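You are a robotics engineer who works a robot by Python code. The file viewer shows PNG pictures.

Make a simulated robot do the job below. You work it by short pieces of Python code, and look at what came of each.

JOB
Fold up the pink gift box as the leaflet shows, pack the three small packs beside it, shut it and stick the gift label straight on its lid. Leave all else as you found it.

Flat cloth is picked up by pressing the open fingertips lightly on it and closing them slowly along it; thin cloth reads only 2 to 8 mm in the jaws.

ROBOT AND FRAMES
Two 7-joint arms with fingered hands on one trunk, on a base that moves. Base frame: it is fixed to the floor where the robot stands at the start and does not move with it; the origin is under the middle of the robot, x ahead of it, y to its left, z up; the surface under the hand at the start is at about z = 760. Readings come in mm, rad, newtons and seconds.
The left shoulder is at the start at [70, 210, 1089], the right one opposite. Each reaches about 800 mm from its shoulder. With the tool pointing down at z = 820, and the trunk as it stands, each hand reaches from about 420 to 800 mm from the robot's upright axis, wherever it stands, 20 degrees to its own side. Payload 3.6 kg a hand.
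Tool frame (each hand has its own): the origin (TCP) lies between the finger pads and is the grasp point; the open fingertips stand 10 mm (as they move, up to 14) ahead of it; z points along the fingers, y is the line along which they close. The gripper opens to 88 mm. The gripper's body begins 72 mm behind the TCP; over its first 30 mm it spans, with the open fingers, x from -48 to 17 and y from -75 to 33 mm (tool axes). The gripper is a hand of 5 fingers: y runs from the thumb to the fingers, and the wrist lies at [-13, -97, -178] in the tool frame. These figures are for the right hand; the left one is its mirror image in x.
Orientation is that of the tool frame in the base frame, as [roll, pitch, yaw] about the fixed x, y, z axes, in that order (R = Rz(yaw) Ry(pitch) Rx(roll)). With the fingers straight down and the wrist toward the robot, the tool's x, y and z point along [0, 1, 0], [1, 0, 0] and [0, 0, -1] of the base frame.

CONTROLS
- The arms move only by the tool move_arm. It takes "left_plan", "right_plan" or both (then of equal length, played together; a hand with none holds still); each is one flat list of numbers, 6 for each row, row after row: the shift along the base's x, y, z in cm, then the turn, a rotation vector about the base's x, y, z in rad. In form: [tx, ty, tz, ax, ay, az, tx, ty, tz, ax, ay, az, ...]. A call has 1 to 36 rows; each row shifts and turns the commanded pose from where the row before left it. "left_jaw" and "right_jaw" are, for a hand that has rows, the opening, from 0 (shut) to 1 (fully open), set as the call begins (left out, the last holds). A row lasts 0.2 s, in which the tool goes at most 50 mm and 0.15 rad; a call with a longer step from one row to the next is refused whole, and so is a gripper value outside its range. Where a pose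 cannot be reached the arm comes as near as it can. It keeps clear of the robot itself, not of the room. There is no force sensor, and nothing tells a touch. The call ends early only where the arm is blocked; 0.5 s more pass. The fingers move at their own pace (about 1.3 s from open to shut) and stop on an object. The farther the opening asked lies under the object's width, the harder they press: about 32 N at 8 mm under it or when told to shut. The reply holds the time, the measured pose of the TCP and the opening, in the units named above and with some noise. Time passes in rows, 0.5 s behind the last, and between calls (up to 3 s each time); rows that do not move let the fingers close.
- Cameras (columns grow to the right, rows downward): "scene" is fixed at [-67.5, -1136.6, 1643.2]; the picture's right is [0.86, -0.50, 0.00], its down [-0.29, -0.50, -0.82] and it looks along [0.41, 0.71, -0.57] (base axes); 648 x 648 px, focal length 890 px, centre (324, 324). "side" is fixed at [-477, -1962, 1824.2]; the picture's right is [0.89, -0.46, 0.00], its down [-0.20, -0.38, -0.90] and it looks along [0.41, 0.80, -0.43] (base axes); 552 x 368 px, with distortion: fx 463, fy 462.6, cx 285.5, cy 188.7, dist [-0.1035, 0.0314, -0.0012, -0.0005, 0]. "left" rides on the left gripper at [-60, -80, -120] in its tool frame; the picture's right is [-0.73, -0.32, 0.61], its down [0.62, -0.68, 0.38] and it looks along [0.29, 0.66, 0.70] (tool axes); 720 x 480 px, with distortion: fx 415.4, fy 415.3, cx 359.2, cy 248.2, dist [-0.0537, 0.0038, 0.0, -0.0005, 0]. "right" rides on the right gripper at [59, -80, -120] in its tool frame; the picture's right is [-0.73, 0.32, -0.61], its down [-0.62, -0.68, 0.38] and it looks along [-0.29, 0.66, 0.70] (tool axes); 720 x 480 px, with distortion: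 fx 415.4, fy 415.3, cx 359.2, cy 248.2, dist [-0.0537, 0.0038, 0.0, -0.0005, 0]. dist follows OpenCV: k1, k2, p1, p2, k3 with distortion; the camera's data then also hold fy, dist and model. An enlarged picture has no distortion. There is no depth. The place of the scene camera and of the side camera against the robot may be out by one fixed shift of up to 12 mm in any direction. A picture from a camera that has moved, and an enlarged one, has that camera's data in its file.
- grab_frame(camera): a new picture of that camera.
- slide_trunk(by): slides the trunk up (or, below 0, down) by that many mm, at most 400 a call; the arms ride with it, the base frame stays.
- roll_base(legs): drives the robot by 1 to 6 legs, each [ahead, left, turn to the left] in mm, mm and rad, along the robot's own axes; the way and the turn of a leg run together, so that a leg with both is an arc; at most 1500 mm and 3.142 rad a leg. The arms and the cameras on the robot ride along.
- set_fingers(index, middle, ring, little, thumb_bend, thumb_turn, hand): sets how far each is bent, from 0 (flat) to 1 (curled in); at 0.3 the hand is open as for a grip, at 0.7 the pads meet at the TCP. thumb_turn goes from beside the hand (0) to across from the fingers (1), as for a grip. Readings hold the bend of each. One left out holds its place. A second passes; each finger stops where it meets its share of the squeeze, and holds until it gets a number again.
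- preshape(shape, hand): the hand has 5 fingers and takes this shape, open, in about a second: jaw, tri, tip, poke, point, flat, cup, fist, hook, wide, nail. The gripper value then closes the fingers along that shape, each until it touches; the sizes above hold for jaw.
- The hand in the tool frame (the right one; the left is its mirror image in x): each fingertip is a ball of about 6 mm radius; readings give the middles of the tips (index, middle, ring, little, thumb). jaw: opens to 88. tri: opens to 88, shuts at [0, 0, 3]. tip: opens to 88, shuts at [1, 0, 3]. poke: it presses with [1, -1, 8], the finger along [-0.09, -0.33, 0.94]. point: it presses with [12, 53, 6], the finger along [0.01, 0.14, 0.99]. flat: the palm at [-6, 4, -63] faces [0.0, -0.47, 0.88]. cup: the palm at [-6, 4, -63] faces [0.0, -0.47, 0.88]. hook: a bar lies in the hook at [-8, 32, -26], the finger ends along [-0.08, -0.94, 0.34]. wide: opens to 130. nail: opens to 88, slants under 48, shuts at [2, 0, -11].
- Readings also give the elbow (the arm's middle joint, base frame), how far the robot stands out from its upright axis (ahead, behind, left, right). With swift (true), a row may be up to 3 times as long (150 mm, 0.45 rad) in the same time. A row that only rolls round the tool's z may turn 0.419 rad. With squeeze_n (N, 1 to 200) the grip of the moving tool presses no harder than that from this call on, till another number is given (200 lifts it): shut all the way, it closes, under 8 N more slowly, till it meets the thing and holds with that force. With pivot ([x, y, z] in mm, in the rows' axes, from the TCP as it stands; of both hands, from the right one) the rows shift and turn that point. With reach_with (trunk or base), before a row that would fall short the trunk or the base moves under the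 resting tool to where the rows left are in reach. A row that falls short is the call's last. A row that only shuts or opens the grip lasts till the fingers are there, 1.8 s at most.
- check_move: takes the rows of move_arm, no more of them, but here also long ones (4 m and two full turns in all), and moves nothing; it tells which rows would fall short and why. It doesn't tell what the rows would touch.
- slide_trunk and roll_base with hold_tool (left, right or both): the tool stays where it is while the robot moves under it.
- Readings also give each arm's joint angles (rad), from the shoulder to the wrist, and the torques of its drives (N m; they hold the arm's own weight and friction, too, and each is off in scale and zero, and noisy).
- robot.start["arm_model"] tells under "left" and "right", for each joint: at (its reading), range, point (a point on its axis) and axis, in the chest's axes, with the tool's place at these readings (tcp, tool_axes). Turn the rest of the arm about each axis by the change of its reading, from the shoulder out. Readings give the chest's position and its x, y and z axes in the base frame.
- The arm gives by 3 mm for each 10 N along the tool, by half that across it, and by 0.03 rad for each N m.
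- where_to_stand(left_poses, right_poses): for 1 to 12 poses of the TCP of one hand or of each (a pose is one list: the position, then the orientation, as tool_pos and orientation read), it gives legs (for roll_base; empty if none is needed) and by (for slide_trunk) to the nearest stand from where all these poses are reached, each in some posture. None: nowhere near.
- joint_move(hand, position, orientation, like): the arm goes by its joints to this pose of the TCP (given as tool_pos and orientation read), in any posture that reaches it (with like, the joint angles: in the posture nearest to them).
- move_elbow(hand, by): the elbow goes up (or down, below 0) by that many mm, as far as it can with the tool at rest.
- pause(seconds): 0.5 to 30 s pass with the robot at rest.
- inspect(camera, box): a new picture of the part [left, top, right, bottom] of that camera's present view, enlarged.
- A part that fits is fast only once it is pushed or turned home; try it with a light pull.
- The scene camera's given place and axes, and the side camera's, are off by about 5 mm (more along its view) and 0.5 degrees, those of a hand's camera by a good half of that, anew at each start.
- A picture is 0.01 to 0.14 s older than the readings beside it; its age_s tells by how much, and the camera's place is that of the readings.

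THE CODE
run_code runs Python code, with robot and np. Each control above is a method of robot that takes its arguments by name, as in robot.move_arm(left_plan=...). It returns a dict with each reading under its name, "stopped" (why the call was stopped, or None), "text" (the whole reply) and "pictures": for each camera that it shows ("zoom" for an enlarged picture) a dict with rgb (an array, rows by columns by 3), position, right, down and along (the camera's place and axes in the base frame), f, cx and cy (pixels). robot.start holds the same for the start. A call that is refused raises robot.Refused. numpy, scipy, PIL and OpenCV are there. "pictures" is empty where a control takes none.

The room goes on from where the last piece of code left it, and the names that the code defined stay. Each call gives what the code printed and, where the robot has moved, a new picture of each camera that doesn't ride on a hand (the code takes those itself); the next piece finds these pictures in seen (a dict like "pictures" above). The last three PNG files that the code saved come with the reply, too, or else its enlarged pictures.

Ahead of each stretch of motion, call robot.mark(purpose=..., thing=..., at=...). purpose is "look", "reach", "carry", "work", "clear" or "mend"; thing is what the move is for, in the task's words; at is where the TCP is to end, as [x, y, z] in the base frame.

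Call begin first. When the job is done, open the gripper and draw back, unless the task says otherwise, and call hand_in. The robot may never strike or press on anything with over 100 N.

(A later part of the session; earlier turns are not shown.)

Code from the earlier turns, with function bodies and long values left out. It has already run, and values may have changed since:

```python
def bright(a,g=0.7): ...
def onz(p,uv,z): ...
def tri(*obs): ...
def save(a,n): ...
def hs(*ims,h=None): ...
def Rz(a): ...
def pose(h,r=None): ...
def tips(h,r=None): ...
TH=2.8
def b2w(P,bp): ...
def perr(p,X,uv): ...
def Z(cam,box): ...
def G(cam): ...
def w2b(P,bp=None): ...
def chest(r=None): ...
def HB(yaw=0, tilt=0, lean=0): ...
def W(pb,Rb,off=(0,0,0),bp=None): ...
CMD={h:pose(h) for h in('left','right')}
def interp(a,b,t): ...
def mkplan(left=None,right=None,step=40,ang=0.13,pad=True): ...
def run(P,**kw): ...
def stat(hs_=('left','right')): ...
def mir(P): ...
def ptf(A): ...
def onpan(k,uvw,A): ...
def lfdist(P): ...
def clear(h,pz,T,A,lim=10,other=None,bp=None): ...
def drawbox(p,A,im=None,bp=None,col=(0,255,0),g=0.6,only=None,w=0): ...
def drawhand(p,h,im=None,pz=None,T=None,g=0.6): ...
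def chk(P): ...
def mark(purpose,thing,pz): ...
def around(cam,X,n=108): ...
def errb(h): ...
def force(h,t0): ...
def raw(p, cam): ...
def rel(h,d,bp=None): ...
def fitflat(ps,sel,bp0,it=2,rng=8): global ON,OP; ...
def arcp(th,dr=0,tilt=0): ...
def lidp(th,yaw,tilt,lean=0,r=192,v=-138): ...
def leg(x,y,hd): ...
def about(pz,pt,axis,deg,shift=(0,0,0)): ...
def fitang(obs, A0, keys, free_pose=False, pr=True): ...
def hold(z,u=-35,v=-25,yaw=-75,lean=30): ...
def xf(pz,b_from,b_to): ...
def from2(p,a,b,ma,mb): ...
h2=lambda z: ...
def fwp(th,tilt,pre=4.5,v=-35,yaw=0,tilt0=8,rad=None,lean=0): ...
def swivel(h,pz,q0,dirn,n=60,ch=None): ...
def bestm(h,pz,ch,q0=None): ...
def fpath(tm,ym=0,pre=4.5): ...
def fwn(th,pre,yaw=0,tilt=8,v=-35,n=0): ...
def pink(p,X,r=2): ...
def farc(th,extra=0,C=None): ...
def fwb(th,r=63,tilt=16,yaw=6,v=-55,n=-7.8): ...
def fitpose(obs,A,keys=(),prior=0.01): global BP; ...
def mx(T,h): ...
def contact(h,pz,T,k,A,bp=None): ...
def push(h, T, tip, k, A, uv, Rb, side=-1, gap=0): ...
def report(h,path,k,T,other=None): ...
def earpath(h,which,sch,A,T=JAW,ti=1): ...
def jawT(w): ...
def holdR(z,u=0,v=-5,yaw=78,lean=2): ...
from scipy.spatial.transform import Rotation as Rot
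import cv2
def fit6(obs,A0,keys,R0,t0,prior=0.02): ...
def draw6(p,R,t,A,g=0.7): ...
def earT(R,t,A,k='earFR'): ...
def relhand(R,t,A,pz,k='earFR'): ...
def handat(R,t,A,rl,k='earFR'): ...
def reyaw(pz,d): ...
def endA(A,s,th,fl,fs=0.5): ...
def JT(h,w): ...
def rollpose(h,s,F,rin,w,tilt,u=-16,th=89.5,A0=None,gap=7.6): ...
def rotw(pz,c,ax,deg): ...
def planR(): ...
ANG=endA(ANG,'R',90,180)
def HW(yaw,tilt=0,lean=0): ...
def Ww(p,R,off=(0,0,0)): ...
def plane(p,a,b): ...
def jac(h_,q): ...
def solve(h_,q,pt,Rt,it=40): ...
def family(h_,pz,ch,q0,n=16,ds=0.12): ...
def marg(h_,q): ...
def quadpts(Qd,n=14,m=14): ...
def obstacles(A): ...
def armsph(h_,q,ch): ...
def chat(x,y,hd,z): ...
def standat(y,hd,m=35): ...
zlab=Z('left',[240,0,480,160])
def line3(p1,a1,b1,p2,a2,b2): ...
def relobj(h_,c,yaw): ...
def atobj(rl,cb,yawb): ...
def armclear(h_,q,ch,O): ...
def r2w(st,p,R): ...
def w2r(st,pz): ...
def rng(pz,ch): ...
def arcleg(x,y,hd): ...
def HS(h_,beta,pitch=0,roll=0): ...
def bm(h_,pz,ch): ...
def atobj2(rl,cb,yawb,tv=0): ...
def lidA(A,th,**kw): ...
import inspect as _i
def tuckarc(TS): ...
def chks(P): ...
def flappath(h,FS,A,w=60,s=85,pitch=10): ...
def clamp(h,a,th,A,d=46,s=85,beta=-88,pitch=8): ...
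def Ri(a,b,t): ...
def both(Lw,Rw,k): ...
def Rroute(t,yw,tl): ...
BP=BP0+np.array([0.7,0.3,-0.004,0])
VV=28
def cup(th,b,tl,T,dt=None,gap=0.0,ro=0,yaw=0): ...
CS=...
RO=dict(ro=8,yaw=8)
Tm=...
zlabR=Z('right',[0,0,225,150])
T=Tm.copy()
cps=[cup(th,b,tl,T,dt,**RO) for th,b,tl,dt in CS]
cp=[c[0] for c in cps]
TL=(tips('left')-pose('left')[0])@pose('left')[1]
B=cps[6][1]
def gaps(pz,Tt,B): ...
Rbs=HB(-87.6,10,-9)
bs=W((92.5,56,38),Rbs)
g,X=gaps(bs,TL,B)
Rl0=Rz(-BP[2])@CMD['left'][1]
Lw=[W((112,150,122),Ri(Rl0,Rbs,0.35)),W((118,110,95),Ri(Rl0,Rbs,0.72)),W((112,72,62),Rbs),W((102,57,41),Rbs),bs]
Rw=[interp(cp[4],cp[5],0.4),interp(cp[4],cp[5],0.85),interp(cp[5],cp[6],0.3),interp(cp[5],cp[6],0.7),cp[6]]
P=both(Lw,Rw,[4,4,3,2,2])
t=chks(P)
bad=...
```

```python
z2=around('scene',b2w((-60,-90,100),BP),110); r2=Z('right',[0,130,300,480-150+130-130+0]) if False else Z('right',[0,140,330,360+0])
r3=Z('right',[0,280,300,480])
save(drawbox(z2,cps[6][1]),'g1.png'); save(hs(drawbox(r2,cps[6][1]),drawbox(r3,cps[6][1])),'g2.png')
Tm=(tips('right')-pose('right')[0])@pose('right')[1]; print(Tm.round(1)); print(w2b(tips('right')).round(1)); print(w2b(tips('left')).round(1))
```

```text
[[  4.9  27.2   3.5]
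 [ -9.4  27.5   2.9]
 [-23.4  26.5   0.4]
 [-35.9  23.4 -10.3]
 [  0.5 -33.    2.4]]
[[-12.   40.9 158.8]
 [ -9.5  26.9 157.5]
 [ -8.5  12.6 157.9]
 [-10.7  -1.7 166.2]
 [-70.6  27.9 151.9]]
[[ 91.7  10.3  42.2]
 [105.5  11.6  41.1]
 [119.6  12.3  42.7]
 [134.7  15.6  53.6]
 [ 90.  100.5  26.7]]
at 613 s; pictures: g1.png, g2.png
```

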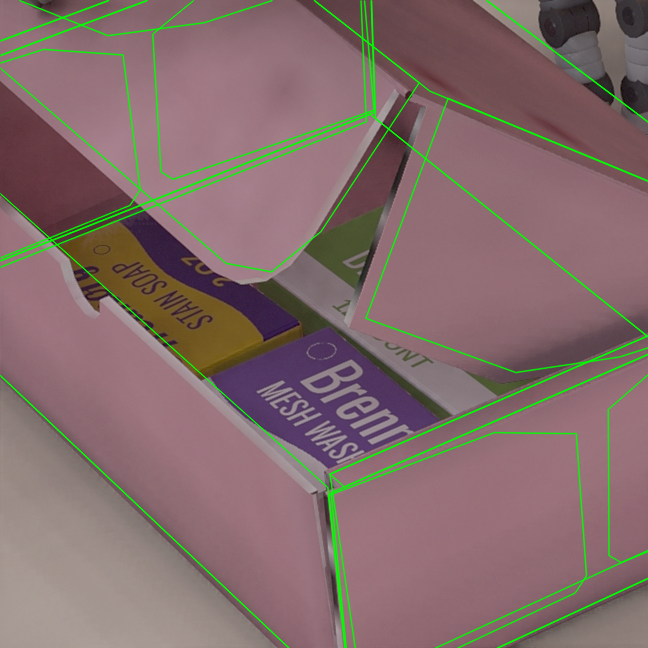

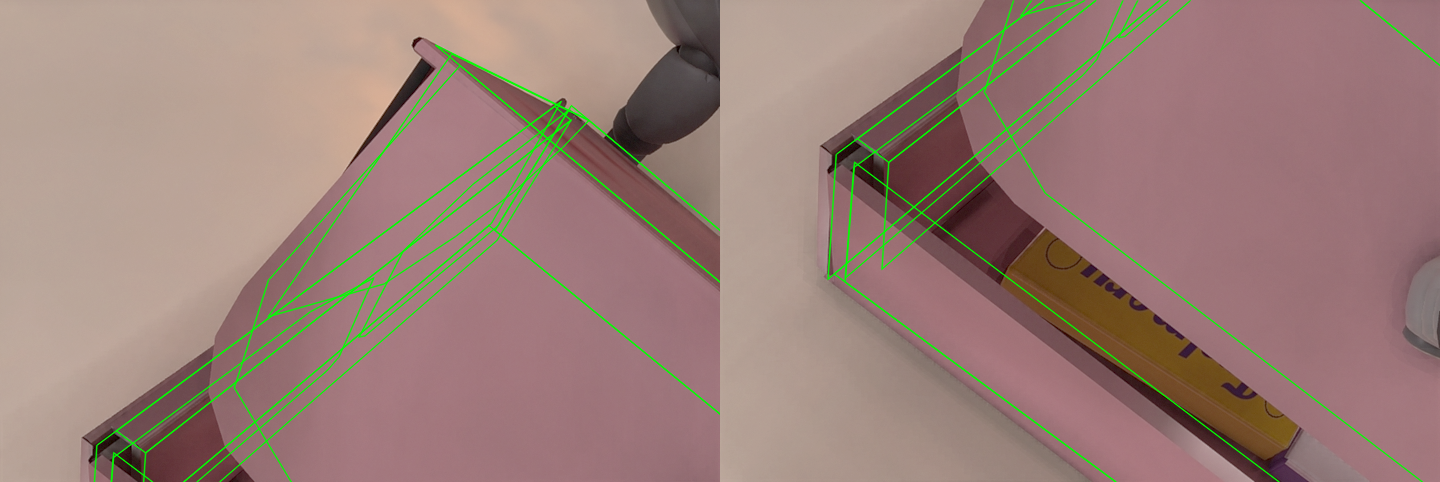

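```python
T=Tm.copy()
CS2=[(55,86,9),(58.5,89,11),(61,97,14),(63,106,17),(66,108,19),(69,108,20),(72,105,20)]
cps2=[cup(th,b,tl,T,None,**RO) for th,b,tl in CS2]
for c,s in zip(cps2,CS2): print(s,w2b(c[0][0]).round(0),round(c[2],1),np.round(c[3],1),onpan('tuck',(374,0,0),c[1]).round(0)[[0,2]],clear('right',c[0],T,c[1],8,('left',pose('left'),TL)))
P=mkplan(right=[c[0] for c in cps2[:4]],step=7,ang=0.06); t=chks(P); print(len(P['right']),t)
if 'fall short' not in t:
    mark('work','pink gift box: lid and tuck',cps2[3][0]); run(P)
    z=around('scene',b2w((-40,-10,80),BP),200); pr=G('right')
    save(drawbox(z,cps2[3][1]),'g1.png'); save(hs(drawbox(pr,cps2[3][1]),pr['rgb']),'g2.png'); stat(['left'])
```

```text
(55, 86, 9) [-39.  32. 149.] 34.0 [ 0.  34.9] [-86. 111.] {'lid': ('idx2', 0.0), 'tuck': ('th2', -0.0)}
(58.5, 89, 11) [-41.  32. 140.] 32.4 [ 0.  37.8] [-85.  99.] {'lid': ('idx2', 0.0), 'tuck': ('th2', -0.0)}
(61, 97, 14) [-40.  32. 133.] 32.1 [ 0. 42.] [-78.  87.] {'lid': ('idx2', 0.0), 'tuck': ('th2', -0.0)}
(63, 106, 17) [-38.  31. 126.] 32.8 [ 0.  46.7] [-68.  79.] {'lid': ('idx2', 0.0), 'tuck': ('th2', -0.0)}
(66, 108, 19) [-39.  31. 119.] 32.1 [ 0.  48.4] [-66.  71.] {'lid': ('mid2', 0.0), 'tuck': ('th2', -0.0)}
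(69, 108, 20) [-41.  31. 113.] 30.4 [ 0.  49.2] [-65.  63.] {'lid': ('mid2', 0.0), 'tuck': ('th2', -0.0)}
(72, 105, 20) [-43.  31. 108.] 27.6 [ 0.  48.9] [-68.  55.] {'lid': ('mid2', 0.0), 'tuck': ('th2', -0.0)}
8 every row is in reach
right t 614.8 box [-40.4  31.8 126.1] err [-2.3  0.4  0.3] rot 0.006 w 48.3 bend [0.51, 0.51, 0.52, 0.56, 0.46, 0.99] q [1.721, 0.387, -2.098, 2.201, 0.386, -1.278, 2.094]
left t 614.8 box [92.5 56.  39.2] err [-0.  -0.   1.2] rot 0.006 w 78.1 bend [0.34, 0.34, 0.34, 0.35, 0.35, 0.99] q [1.395, 0.192, -2.026, 0.606, -0.325, 1.086, 1.641]
at 615 s; pictures: scene, side, g1.png, g2.png
```

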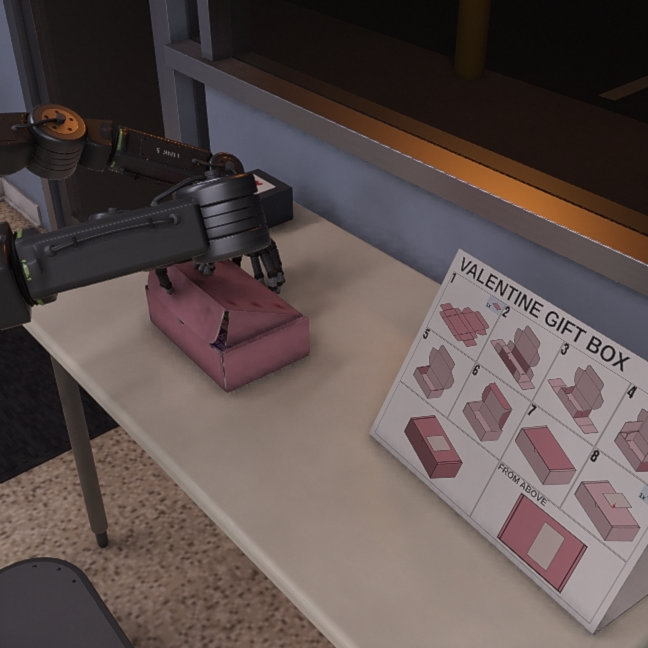

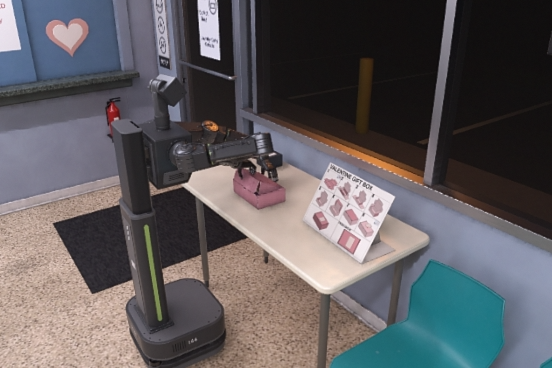

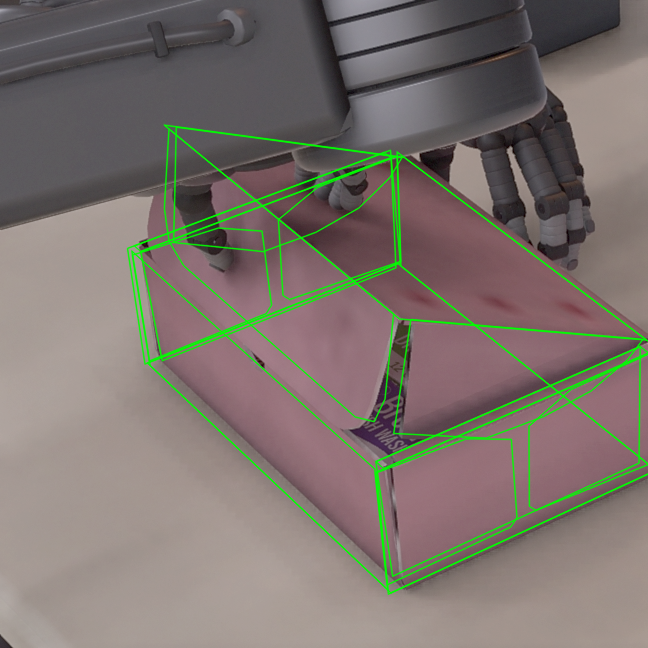

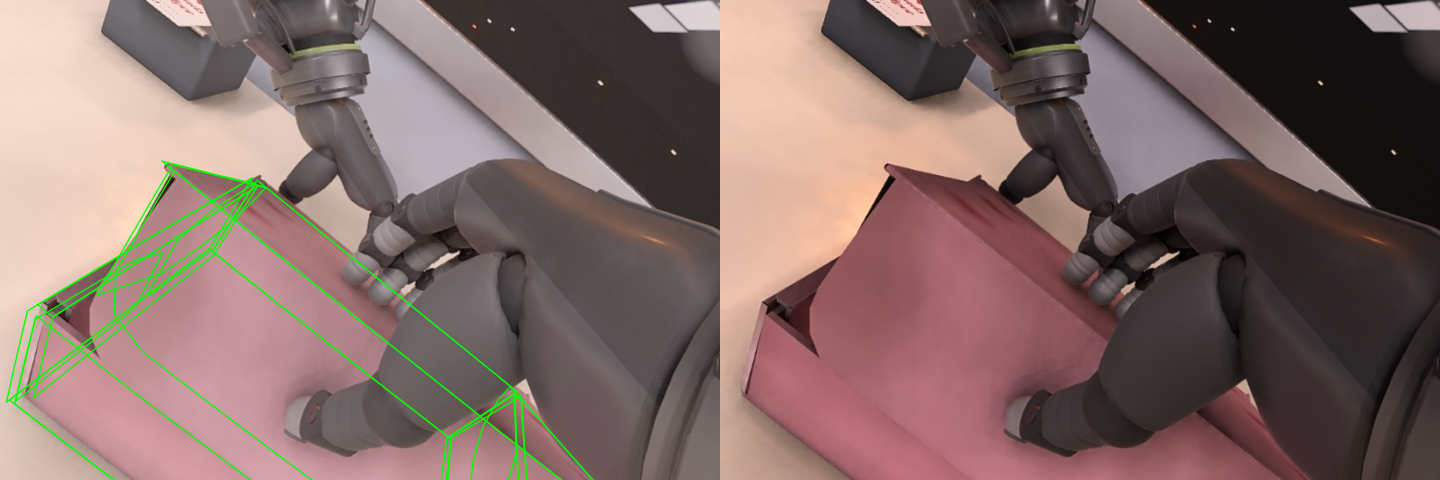

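```python
z2=around('scene',b2w((-70,-95,70),BP),108); r3=Z('right',[0,270,225,420]); z3=around('scene',b2w((-70,80,70),BP),108)
save(hs(bright(z2['rgb'],0.7),bright(z3['rgb'],0.7)),'g1.png'); save(bright(r3['rgb'],0.7),'g2.png')
print(w2b(tips('right')).round(1)); print(w2b(tips('left')).round(1))
```

```text
[[-14.6  41.  131.3]
 [-11.9  27.  130. ]
 [-10.9  12.8 130.3]
 [-14.4  -1.7 137.9]
 [-73.1  27.6 113.4]]
[[ 90.4  10.2  43.3]
 [104.2  11.4  42.2]
 [118.3  12.1  43.8]
 [133.4  15.4  54.7]
 [ 90.7 100.5  29. ]]
at 615 s; pictures: g1.png, g2.png
```

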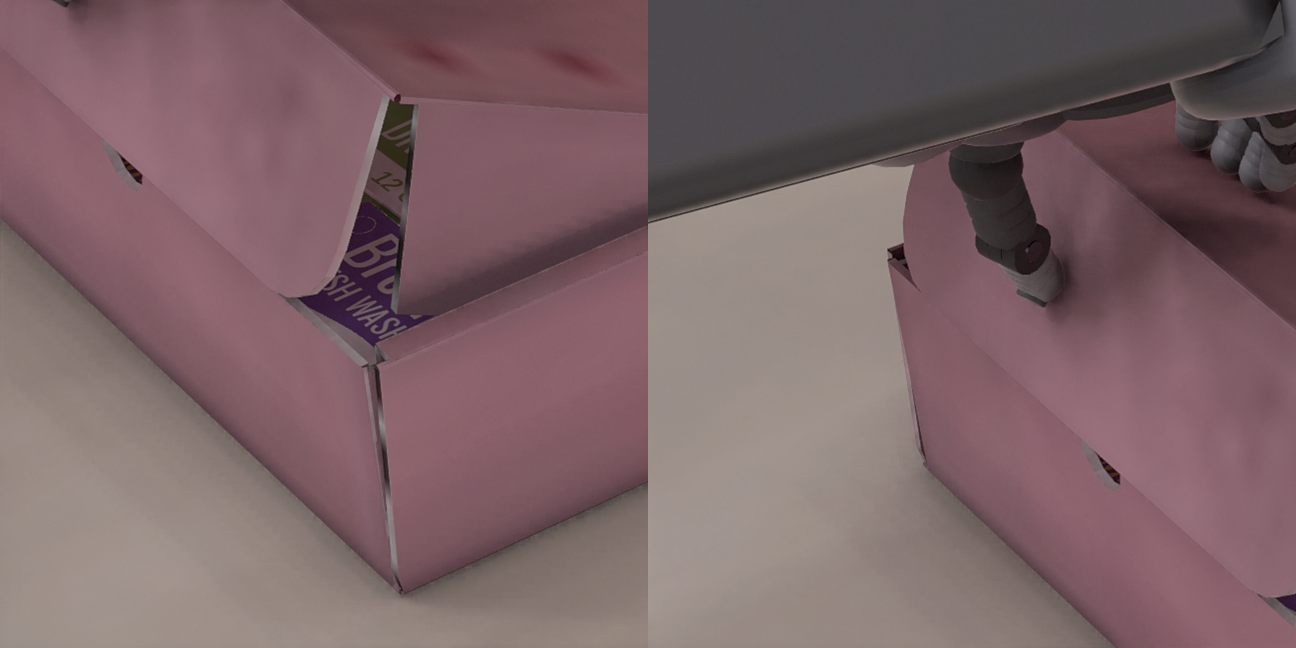

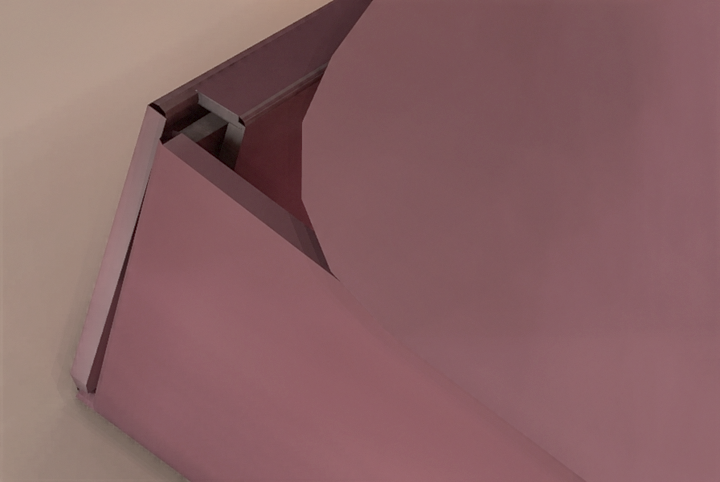

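```python
BP0=BP.copy(); A5=lidA(ANG,63,tuck=95)
obs=[(z2,'outR',(-80.5,-122.5,0),(402,591)),(z2,'front',(-152,-119.5,0),(366,366)),(z2,'outR',(-80.5,-196,0),(381,362)),(z2,'lid',(307,-112,0),(397,97)),(z2,'tuck',(374,-84,0),(287,295)),(z2,'tuck',(368,-100,0),(324,291)),
 (z3,'outL',(-80.5,196,0),(243,251)),(z3,'outL',(-80.5,122.5,0),(277,461)),(r3,'front',(-152,119.5,0),(172,140)),(r3,'outL',(-80.5,196,0),(157,110)),(r3,'outL',(-80.5,122.5,0),(82,385)),(pr,'lid',(307,112,0),(168,165))]
A5=fitpose(obs,A5,['lid','tuck','front']); print(BP-BP0, 'theta',A5['lid']-3)
R6,t6,A6=fit6([(p,k,uv[:2],px) for p,k,uv,px in obs],A5,['lid','tuck','front'],Rz(BP[2]),np.array([BP[0],BP[1],BP[3]]))
print(w2b(tips('right')).round(1)); print(gaps(pose('left'),(tips('left')-pose('left')[0])@pose('left')[1],A5))
Tm=(tips('right')-pose('right')[0])@pose('right')[1]
print(contact('right',pose('right'),Tm,'tuck',A5),contact('right',pose('right'),Tm,'lid',A5),onpan('tuck',(374,0,0),A5),onpan('front',(-152,0,0),A5))
save(hs(drawbox(z2,A5),drawbox(z3,A5)),'g1.png'); save(drawbox(r3,A5),'g2.png')
```

```text
dpose [ 8.1 -0.1] 0.28 {'lid': 67.8, 'tuck': 91.8, 'front': 86.9} [-0.3 -0.2 -0.2 -0.5 -0.3  0.5  4.8  0.4 -0.3 -2.3  0.3  0.8 -0.   0.9 -0.7  2.  -0.6 -1.1  1.1 -1.2 -0.5 -0.2  0.6  0.8]
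[8.033 0.847 0.005 0.   ] theta 64.77198440594007
[ 0.4 -0.8 -0.5 -0.5 -1.5  0.9  1.9  0.6 -0.2 -2.3  0.2  0.9 -1.7  0.5 -0.4  0.8 -0.2 -0.7  0.5 -0.2  0.9 -0.4  0.1  0.7]
t [397.2   5.6 764.4] rpy [ 0.2 -1.8  7.1] {'lid': 67.7, 'tuck': 93.3, 'front': 87.7}
[[-22.5  41.2 131.3]
 [-19.8  27.2 130. ]
 [-18.9  13.  130.3]
 [-22.5  -1.5 137.9]
 [-81.   28.1 113.4]]
(array([-6.2,  7.6, 21.6, 36.1, -4.7]), array([[ 82.,  10.,  43.],
       [ 96.,  11.,  42.],
       [110.,  12.,  44.],
       [125.,  15.,  55.],
       [ 83., 100.,  29.]]))
(np.float64(3.549580537115738), 'th2', array([341.135,  28.118, -10.95 ])) (np.float64(-0.7646776506456336), 'idx2', array([271.552,  41.227,  -6.635])) [-84.085   0.     78.91 ] [-82.955   0.     74.293]
at 615 s; pictures: g1.png, g2.png
```

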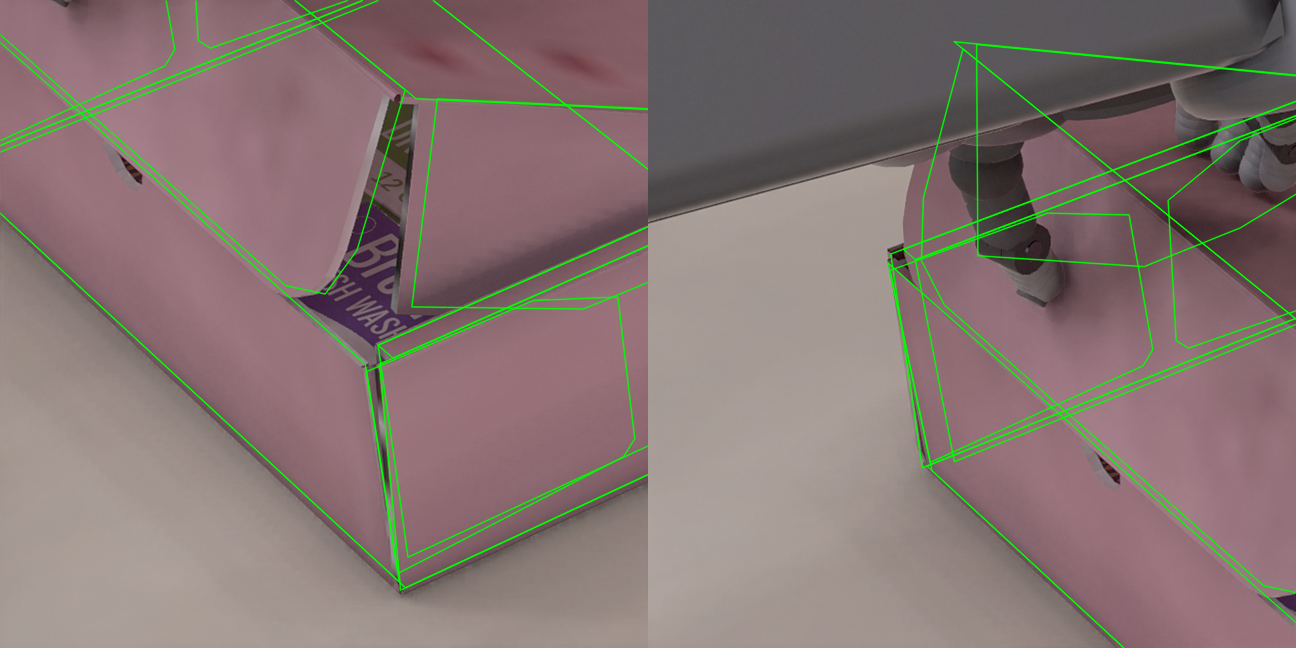

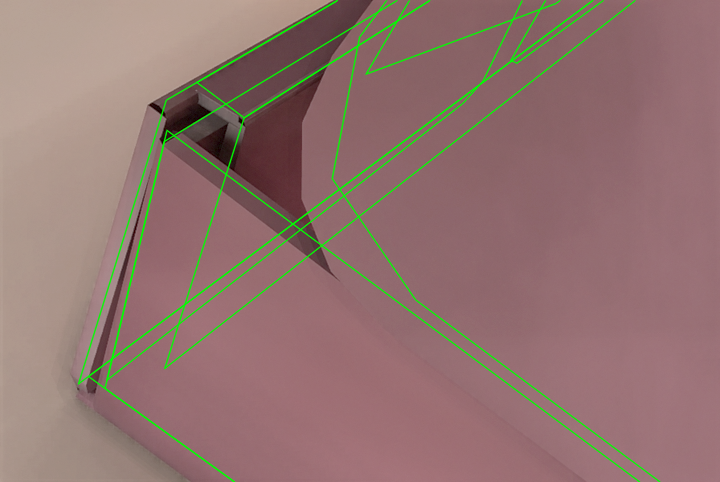

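```python
def sh(pz,du,dz,dv=0): return (pz[0]+Rz(BP[2])@np.array([du,dv,dz],float),pz[1])
c0=CMD['right']
P={'right':[sh(c0,1,3.5),sh(c0,3,6),sh(c0,7,5.5),sh(c0,11,4.5)]}; t=chks(P); print(t)
if 'fall short' not in t:
    mark('work','pink gift box: lid and tuck',P['right'][-1]); run(P)
    z2=around('scene',b2w((-70,-95,70),BP),108); r3=Z('right',[0,270,300,470]); z=around('scene',b2w((-20,-10,80),BP),220)
    save(hs(bright(z2['rgb'],0.7),drawbox(z,lidA(A5,61,tuck=104))),'g1.png'); save(bright(r3['rgb'],0.7),'g2.png'); stat(['left'])
```

```text
every row is in reach
right t 616.3 box [-37.7  32.5 130.9] err [-2.7  0.7  0.6] rot 0.009 w 53.9 bend [0.46, 0.47, 0.46, 0.46, 0.45, 0.99] q [1.728, 0.396, -2.087, 2.171, 0.405, -1.243, 2.068]
left t 616.3 box [85.1 56.1 39. ] err [0.4 0.4 1. ] rot 0.007 w 75.9 bend [0.33, 0.34, 0.34, 0.35, 0.38, 0.99] q [1.395, 0.192, -2.025, 0.604, -0.325, 1.087, 1.637]
at 617 s; pictures: scene, side, g1.png, g2.png
```

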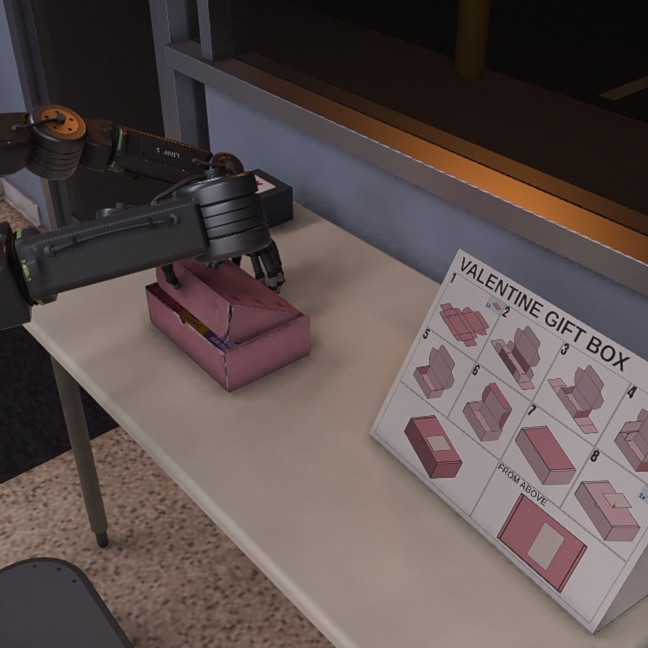

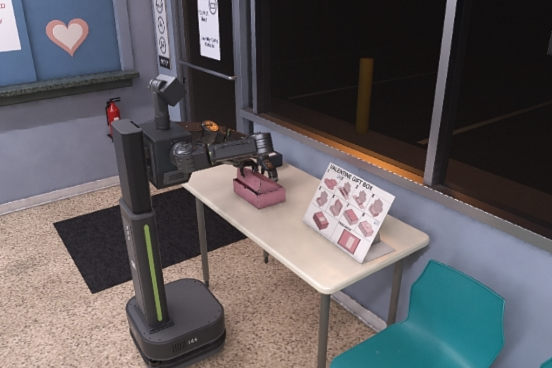

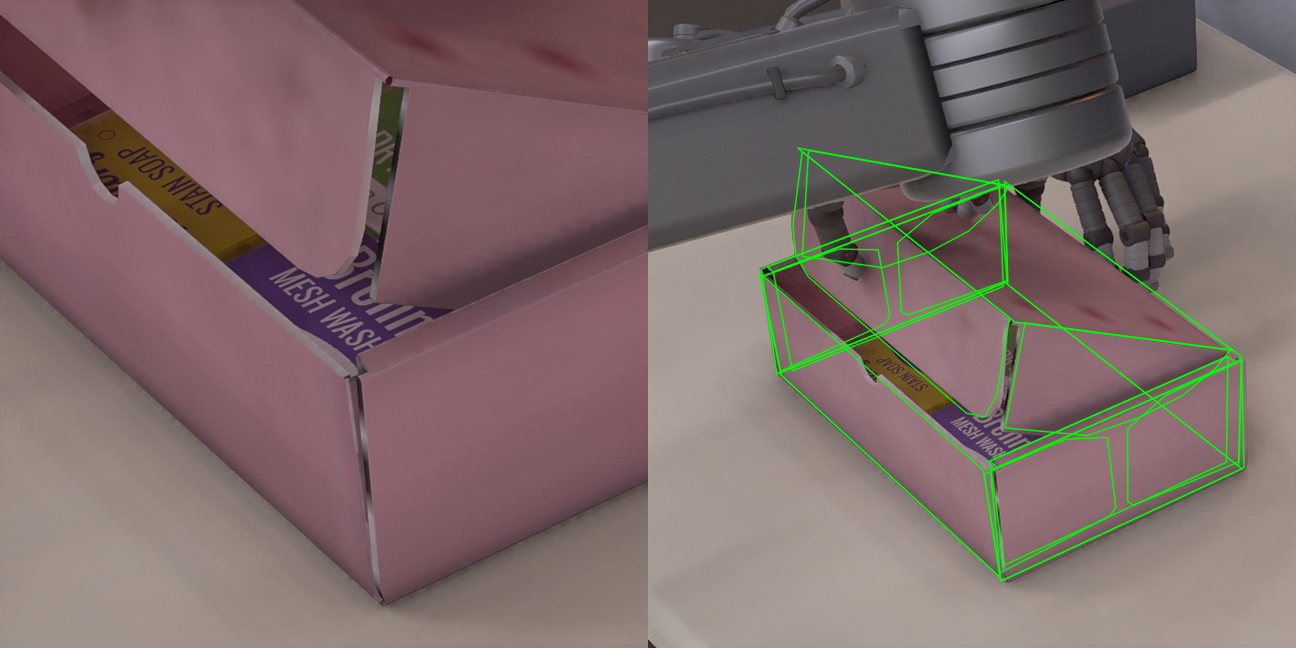

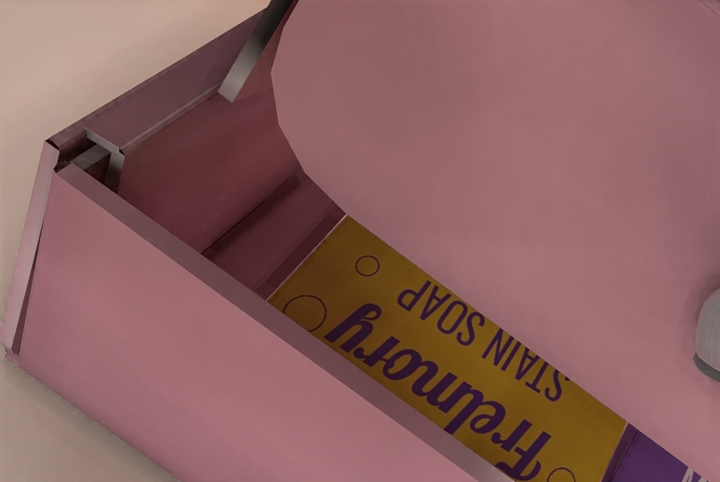

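```python
ANG.update(front=87.5)
T=(tips('right')-pose('right')[0])@pose('right')[1]; print(T.round(1))
ref=cup(61,105,17,T,None,**RO); off=CMD['right'][0]-ref[0][0]; print('off',(off@Rz(BP[2])).round(1),ref[2],ref[3])
off=off*np.array([1,1,0.5])
way=[]
for th,b,tl in[(64,105,18),(67,105,19),(70,104,19)]:
    c=cup(th,b,tl,T,None,**RO); way.append((c[0][0]+off,c[0][1])); print(th,w2b(way[-1][0]).round(0),round(c[2],1),np.round(c[3],1))
def onlid(th,df,tl,T,gap=0):
    B=lidA(ANG,th,tuck=90); Rb=HB(RO['yaw'],tl,0)@Rot.from_euler('y',np.radians(RO['ro'])).as_matrix(); F=ptf(B)['lid']
    return W(onpan('lid',(307-df,VV-1,0),B)-F[0][:,2]*(7.4+gap),Rb,T[1])
for th,df,tl in[(72.5,42,18),(75,30,16),(80,25,14),(85,24,12),(89,24,11),(91.5,24,11)]:
    way.append(onlid(th,df,tl,T)); print(th,w2b(way[-1][0]).round(0),w2b(way[-1][0]+way[-1][1]@T[4]).round(0),clear('right',way[-1],T,lidA(ANG,th,tuck=92),8))
P=mkplan(right=way,step=8,ang=0.06); t=chks(P); print(len(P['right']),t)
if 'fall short' not in t:
    mark('work','pink gift box: lid',way[-1]); run(P)
    A=lidA(ANG,90,tuck=90); z=around('scene',b2w((0,-10,60),BP),220); pr=G('right')
    save(hs(bright(z['rgb'],0.7),drawbox(z,A)),'g1.png'); save(bright(pr['rgb'],0.7),'g2.png'); stat(['left']); print(w2b(tips('right')).round(1))
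```

```text
[[  4.7  32.2   3.8]
 [-10.1  31.    4.2]
 [-23.   32.2  -0.1]
 [-36.1  34.6  -9.9]
 [  0.6 -36.8   2.3]]
off [-0.  -0.1  3.8] 38.82301330566406 (np.float64(0.0008942220568997072), np.float64(52.444175397803974))
64 [-37.  32. 123.] 37.0 [ 0.  53.6]
67 [-38.  32. 117.] 35.1 [ 0.  54.7]
70 [-40.  32. 112.] 32.1 [ 0.  55.7]
72.5 [-55.  32. 111.] [-89.  28.  98.] {'lid': ('mid2', 0.0)}
75 [-68.  32. 111.] [-103.   28.   98.] {'lid': ('mid2', 0.0)}
80 [-76.  32. 102.] [-111.   28.   91.] {'lid': ('mid2', 0.0)}
85 [-80.  32.  92.] [-115.   28.   82.] {'lid': ('mid2', -0.0)}
89 [-81.  32.  84.] [-116.   28.   74.] {'lid': ('mid2', 0.0)}
91.5 [-81.  32.  78.] [-116.   28.   69.] {'lid': ('mid2', 0.0)}
14 every row is in reach
right t 620.2 box [-82.   32.1  77.7] err [-1.2  0.2 -0.2] rot 0.002 w 49.7 bend [0.46, 0.48, 0.46, 0.46, 0.48, 1.0] q [1.623, 0.354, -2.142, 2.201, 0.367, -1.295, 2.138]
left t 620.2 box [84.4 55.6 39. ] err [-0.3 -0.1  1. ] rot 0.005 w 79.5 bend [0.33, 0.34, 0.34, 0.35, 0.33, 0.98] q [1.393, 0.195, -2.019, 0.611, -0.33, 1.082, 1.644]
[[ -50.8   41.7   80.8]
 [ -51.4   28.    79.2]
 [ -46.4   14.9   80.5]
 [ -44.2   -0.1   89. ]
 [-112.1   27.6   68.8]]
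at 620 s; pictures: scene, side, g1.png, g2.png
```

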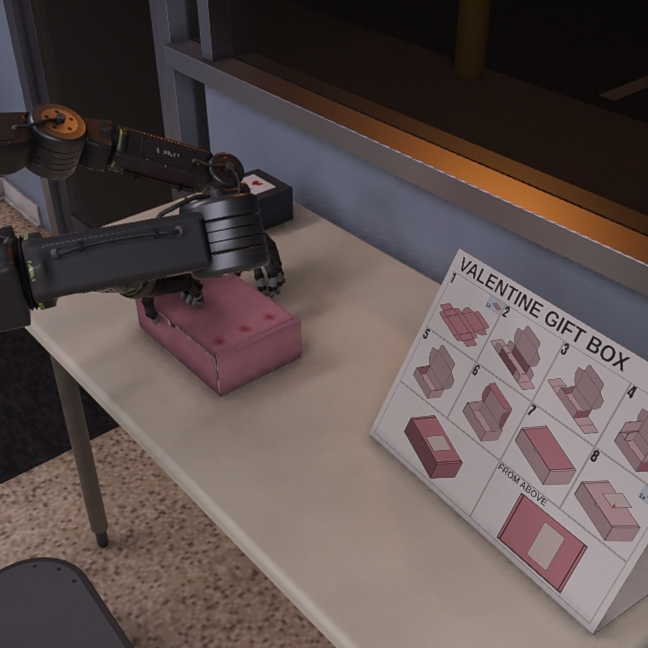

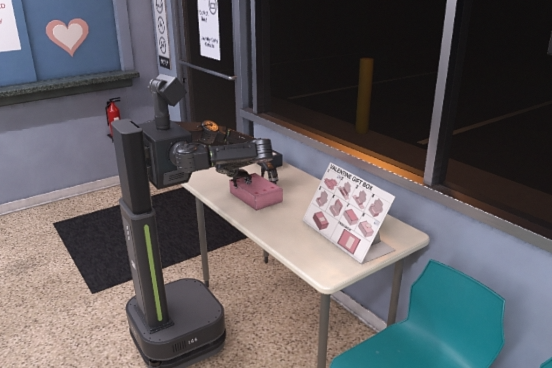

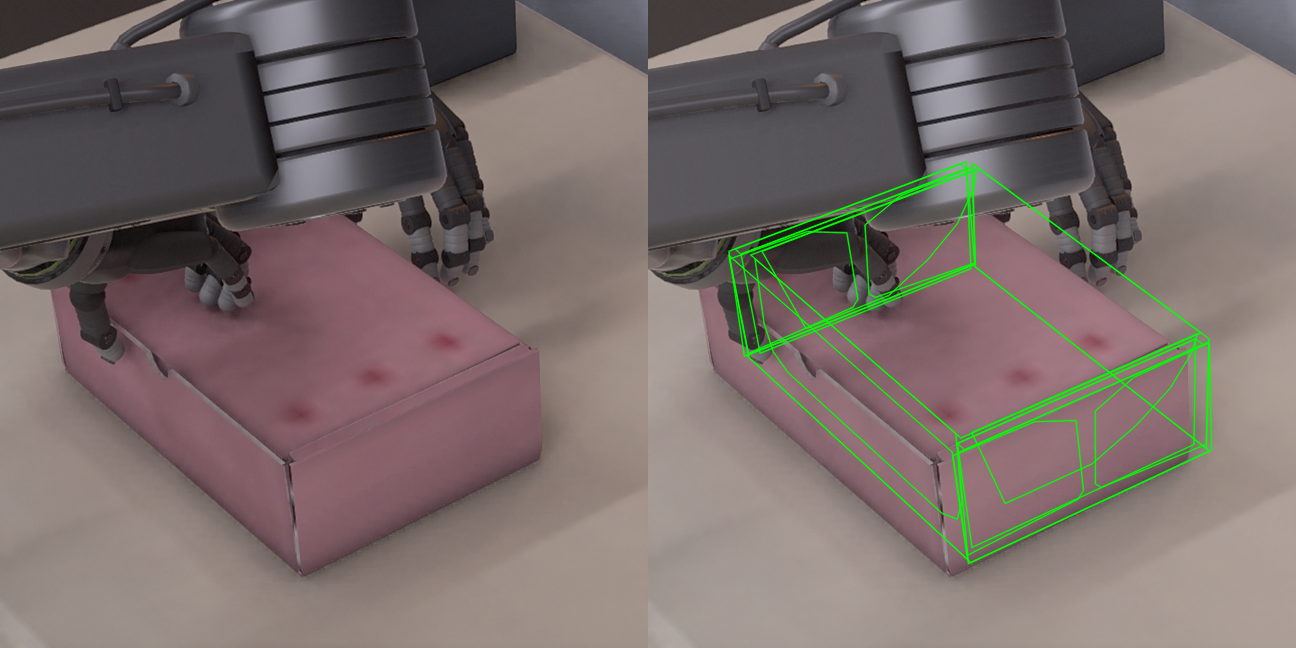

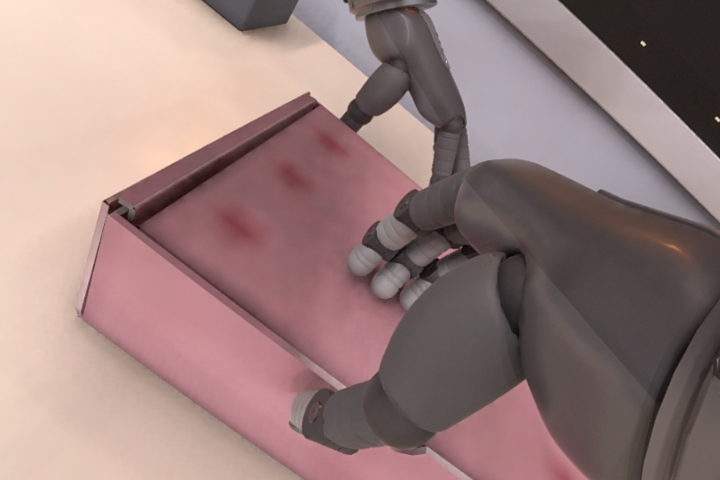

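```python
zl=Z('scene',[488,487,596,595]); z8=Z('scene',[560,455,648,543]); 
save(hs(bright(zl['rgb'],0.7),bright(z8['rgb'],0.7)),'g1.png'); save(hs(bright(zlab['rgb'],0.7),bright(zlabR['rgb'],0.7)),'g2.png')
zs=around('scene',np.array([630,355,820.]),108); zd=around('side',np.array([630,355,820.]),92); save(hs(bright(zs['rgb'],0.7),bright(zd['rgb'],0.7)),'g3.png')
print(zlab['rgb'].shape,zlabR['rgb'].shape,zlab['position'],zlabR['position'],zs['rgb'].shape,zd['rgb'].shape)
```

```text
(482, 720, 3) (482, 720, 3) [324.643 266.832 945.134] [ 387.86    70.391 1162.327] (648, 648, 3) (372, 552, 3)
at 620 s; pictures: g1.png, g2.png, g3.png
```

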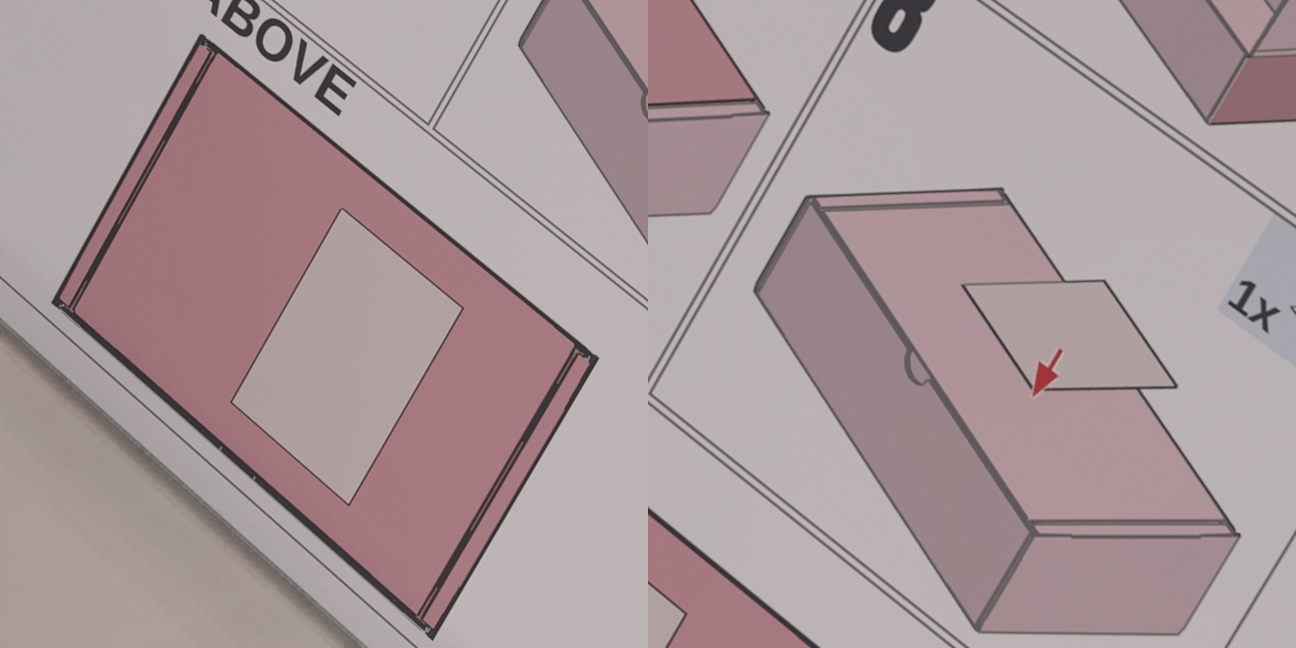

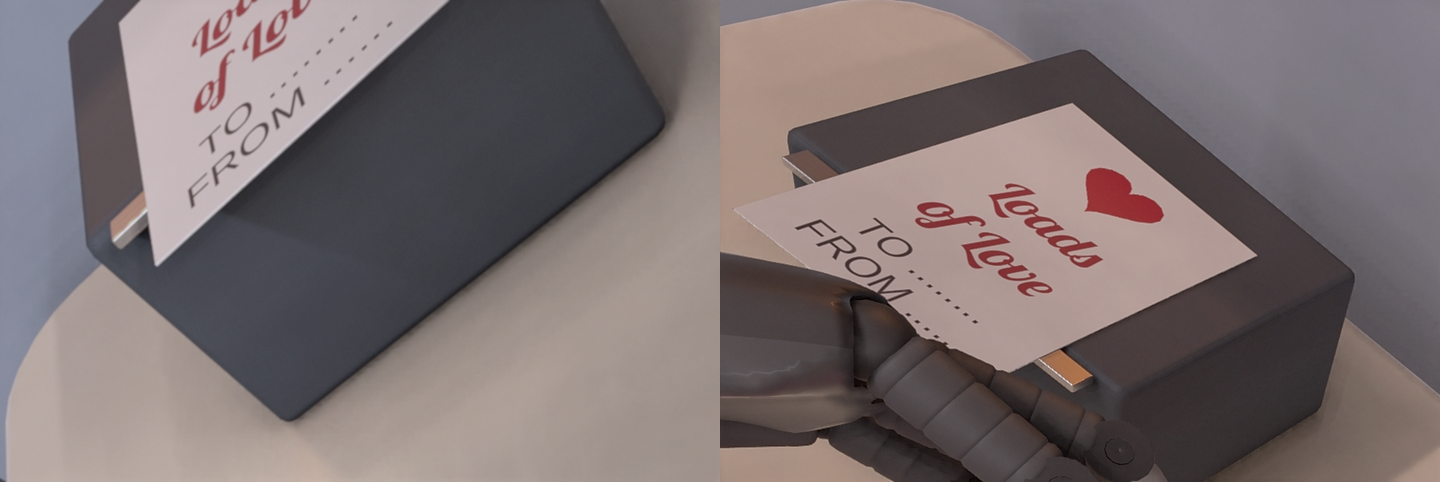

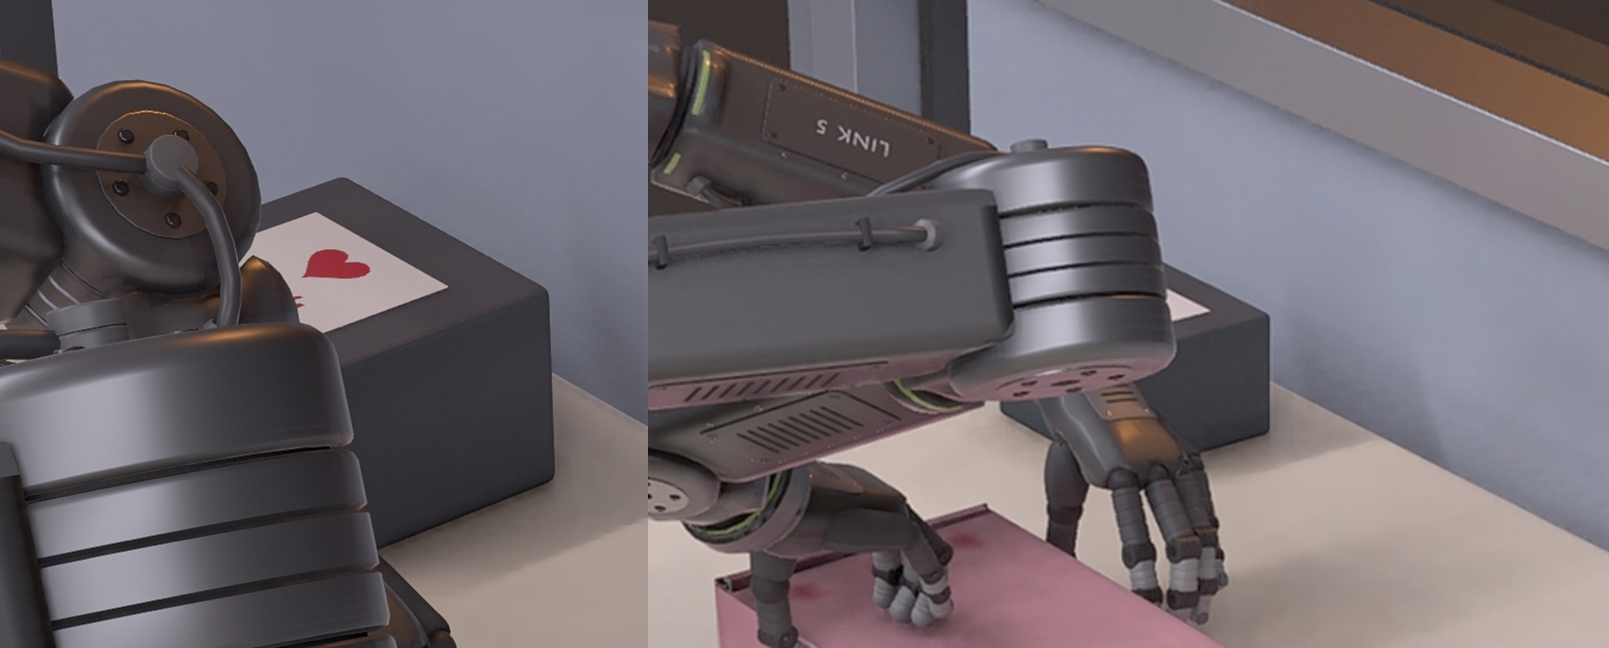

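```python
# leaflet: rectify box outline -> mm
src=np.float32([[201,36],[598,357],[434,639],[52,302]]); dst=np.float32([[123.9,80.5],[-123.9,80.5],[-123.9,-80.5],[123.9,-80.5]])
Hh=cv2.getPerspectiveTransform(src,dst); print('label on leaflet (v,u)',cv2.perspectiveTransform(np.float32([[[342,208],[463,308],[349,505],[231,402]]]),Hh)[0].round(1))
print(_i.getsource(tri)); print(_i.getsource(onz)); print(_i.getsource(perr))
# label corners: FL(near-left), BL(far-left), BR(far-right), FR
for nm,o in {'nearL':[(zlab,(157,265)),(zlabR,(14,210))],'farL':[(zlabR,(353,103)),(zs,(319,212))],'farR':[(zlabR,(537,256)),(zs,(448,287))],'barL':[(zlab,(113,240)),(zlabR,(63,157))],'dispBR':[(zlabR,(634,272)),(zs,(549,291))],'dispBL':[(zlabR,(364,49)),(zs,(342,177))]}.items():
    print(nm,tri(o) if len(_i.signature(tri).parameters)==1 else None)
```

```text
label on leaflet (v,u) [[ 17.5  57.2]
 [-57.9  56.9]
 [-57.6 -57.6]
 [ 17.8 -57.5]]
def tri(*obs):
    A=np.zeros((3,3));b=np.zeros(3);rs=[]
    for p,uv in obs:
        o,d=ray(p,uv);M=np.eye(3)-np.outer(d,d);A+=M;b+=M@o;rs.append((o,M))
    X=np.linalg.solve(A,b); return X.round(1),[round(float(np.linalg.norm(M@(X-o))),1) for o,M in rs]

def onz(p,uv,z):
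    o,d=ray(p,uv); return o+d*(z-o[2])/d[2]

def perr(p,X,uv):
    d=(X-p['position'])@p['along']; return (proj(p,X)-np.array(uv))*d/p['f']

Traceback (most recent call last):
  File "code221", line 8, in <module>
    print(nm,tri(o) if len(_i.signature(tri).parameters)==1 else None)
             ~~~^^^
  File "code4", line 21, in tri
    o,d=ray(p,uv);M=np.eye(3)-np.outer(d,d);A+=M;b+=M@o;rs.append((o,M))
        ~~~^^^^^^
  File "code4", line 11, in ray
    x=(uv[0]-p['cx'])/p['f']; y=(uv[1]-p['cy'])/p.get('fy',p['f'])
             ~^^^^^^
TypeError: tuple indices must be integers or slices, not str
at 620 s; pictures: none, as the robot has not moved
```

```python
for nm,o in {'nearL':[(zlab,(157,265)),(zlabR,(14,210))],'farL':[(zlabR,(353,103)),(zs,(319,212))],'farR':[(zlabR,(537,256)),(zs,(448,287))],'barL':[(zlab,(113,240)),(zlabR,(63,157))],'dispBR':[(zlabR,(634,272)),(zs,(549,291))],'dispBL':[(zlabR,(364,49)),(zs,(342,177))],'dispBRbot':[(zlabR,(601,408)),(zs,(553,480))]}.items():
    print(nm,tri(*o))
for zz in (822,826,830):
    C=np.array([onz(zlabR,uv,zz) for uv in[(14,210),(353,103),(537,256)]]); print(zz,C.round(1).tolist(),np.linalg.norm(C[0]-C[1]).round(1),np.linalg.norm(C[2]-C[1]).round(1),np.degrees(np.arctan2(*(C[1]-C[0])[[1,0]])).round(1),np.degrees(np.arctan2(*(C[1]-C[2])[[1,0]])).round(1))
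print(onz(zlab,(289,420),760),onz(zlab,(664,126),760))
```

```text
nearL (array([541. , 388.9, 834.8]), [0.2, 0.2])
farL (array([653.5, 405.1, 837.2]), [0.5, 0.5])
farR (array([664. , 329.5, 837.7]), [0.3, 0.3])
barL (array([563.2, 404.3, 834.3]), [0.3, 0.3])
dispBR (array([695.1, 315.4, 834.1]), [0.3, 0.3])
dispBL (array([674.2, 427.6, 836.6]), [0.2, 0.2])
dispBRbot (array([693.2, 312.6, 764.3]), [0.4, 0.4])
822 [[547.0, 401.6, 822.0], [665.3, 420.5, 822.0], [676.9, 341.9, 822.0]] 119.7 79.5 9.1 98.4
826 [[545.2, 397.7, 826.0], [662.0, 416.4, 826.0], [673.5, 338.7, 826.0]] 118.3 78.6 9.1 98.4
830 [[543.3, 393.8, 830.0], [658.7, 412.3, 830.0], [670.1, 335.5, 830.0]] 116.9 77.7 9.1 98.4
[573.468 414.924 760.   ] [591.371 298.987 760.   ]
at 620 s; pictures: none, as the robot has not moved
```

```python
AC=lidA(ANG,91.5,tuck=90)
z2=around('scene',b2w((0,-122,40),BP),108); r3=Z('right',[40,70,340,270]); r4=Z('right',[40,180,265,330])
save(bright(z2['rgb'],0.7),'g1.png'); save(hs(bright(r3['rgb'],0.7),bright(r4['rgb'],0.7)),'g2.png')
LH=np.radians(8.1); LN=np.array([546.2,351.1,835.2]); RL=Rz(LH)
def Rlab(t,ro): return HB(0,t,0)@Rot.from_euler('y',np.radians(ro)).as_matrix()
for t in (55,62):
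  for ro in (0,-15,-30):
    a=(LN+RL@[12,0,0],RL@Rlab(t,ro)); b=W((-60,-20,125),Rlab(t,ro)); c=W((-60,-20,92),Rlab(t+6,ro))
    print(t,ro,(Rlab(t,ro)[:,2]).round(2),[bm('left',p,chest()) for p in(a,b,c)],[(p[0]+p[1]@[13,-97,-178]).round(0).tolist() for p in(a,c)])
print(chest())
```

```text
55 0 [ 0.82  0.   -0.57] [0.91, 0.4, 0.44] [[357.0, 337.0, 858.0], [137.0, -32.0, 853.0]]
55 -15 [ 0.79 -0.26 -0.55] [1.01, 0.44, 0.59] [[358.0, 384.0, 852.0], [140.0, 14.0, 849.0]]
55 -30 [ 0.71 -0.5  -0.5 ] [0.71, 0.42, 0.58] [[369.0, 427.0, 840.0], [153.0, 58.0, 839.0]]
62 0 [ 0.88  0.   -0.47] [0.92, 0.46, 0.47] [[356.0, 337.0, 833.0], [138.0, -32.0, 829.0]]
62 -15 [ 0.85 -0.26 -0.45] [0.91, 0.5, 0.61] [[357.0, 383.0, 829.0], [142.0, 14.0, 825.0]]
62 -30 [ 0.76 -0.5  -0.41] [0.54, 0.49, 0.66] [[370.0, 427.0, 819.0], [156.0, 58.0, 817.0]]
(array([-112.5,  -30.8, 1131.9]), array([[ 0.994, -0.111,  0.003],
       [ 0.111,  0.994,  0.001],
       [-0.003, -0.   ,  1.   ]]))
at 620 s; pictures: g1.png, g2.png
```

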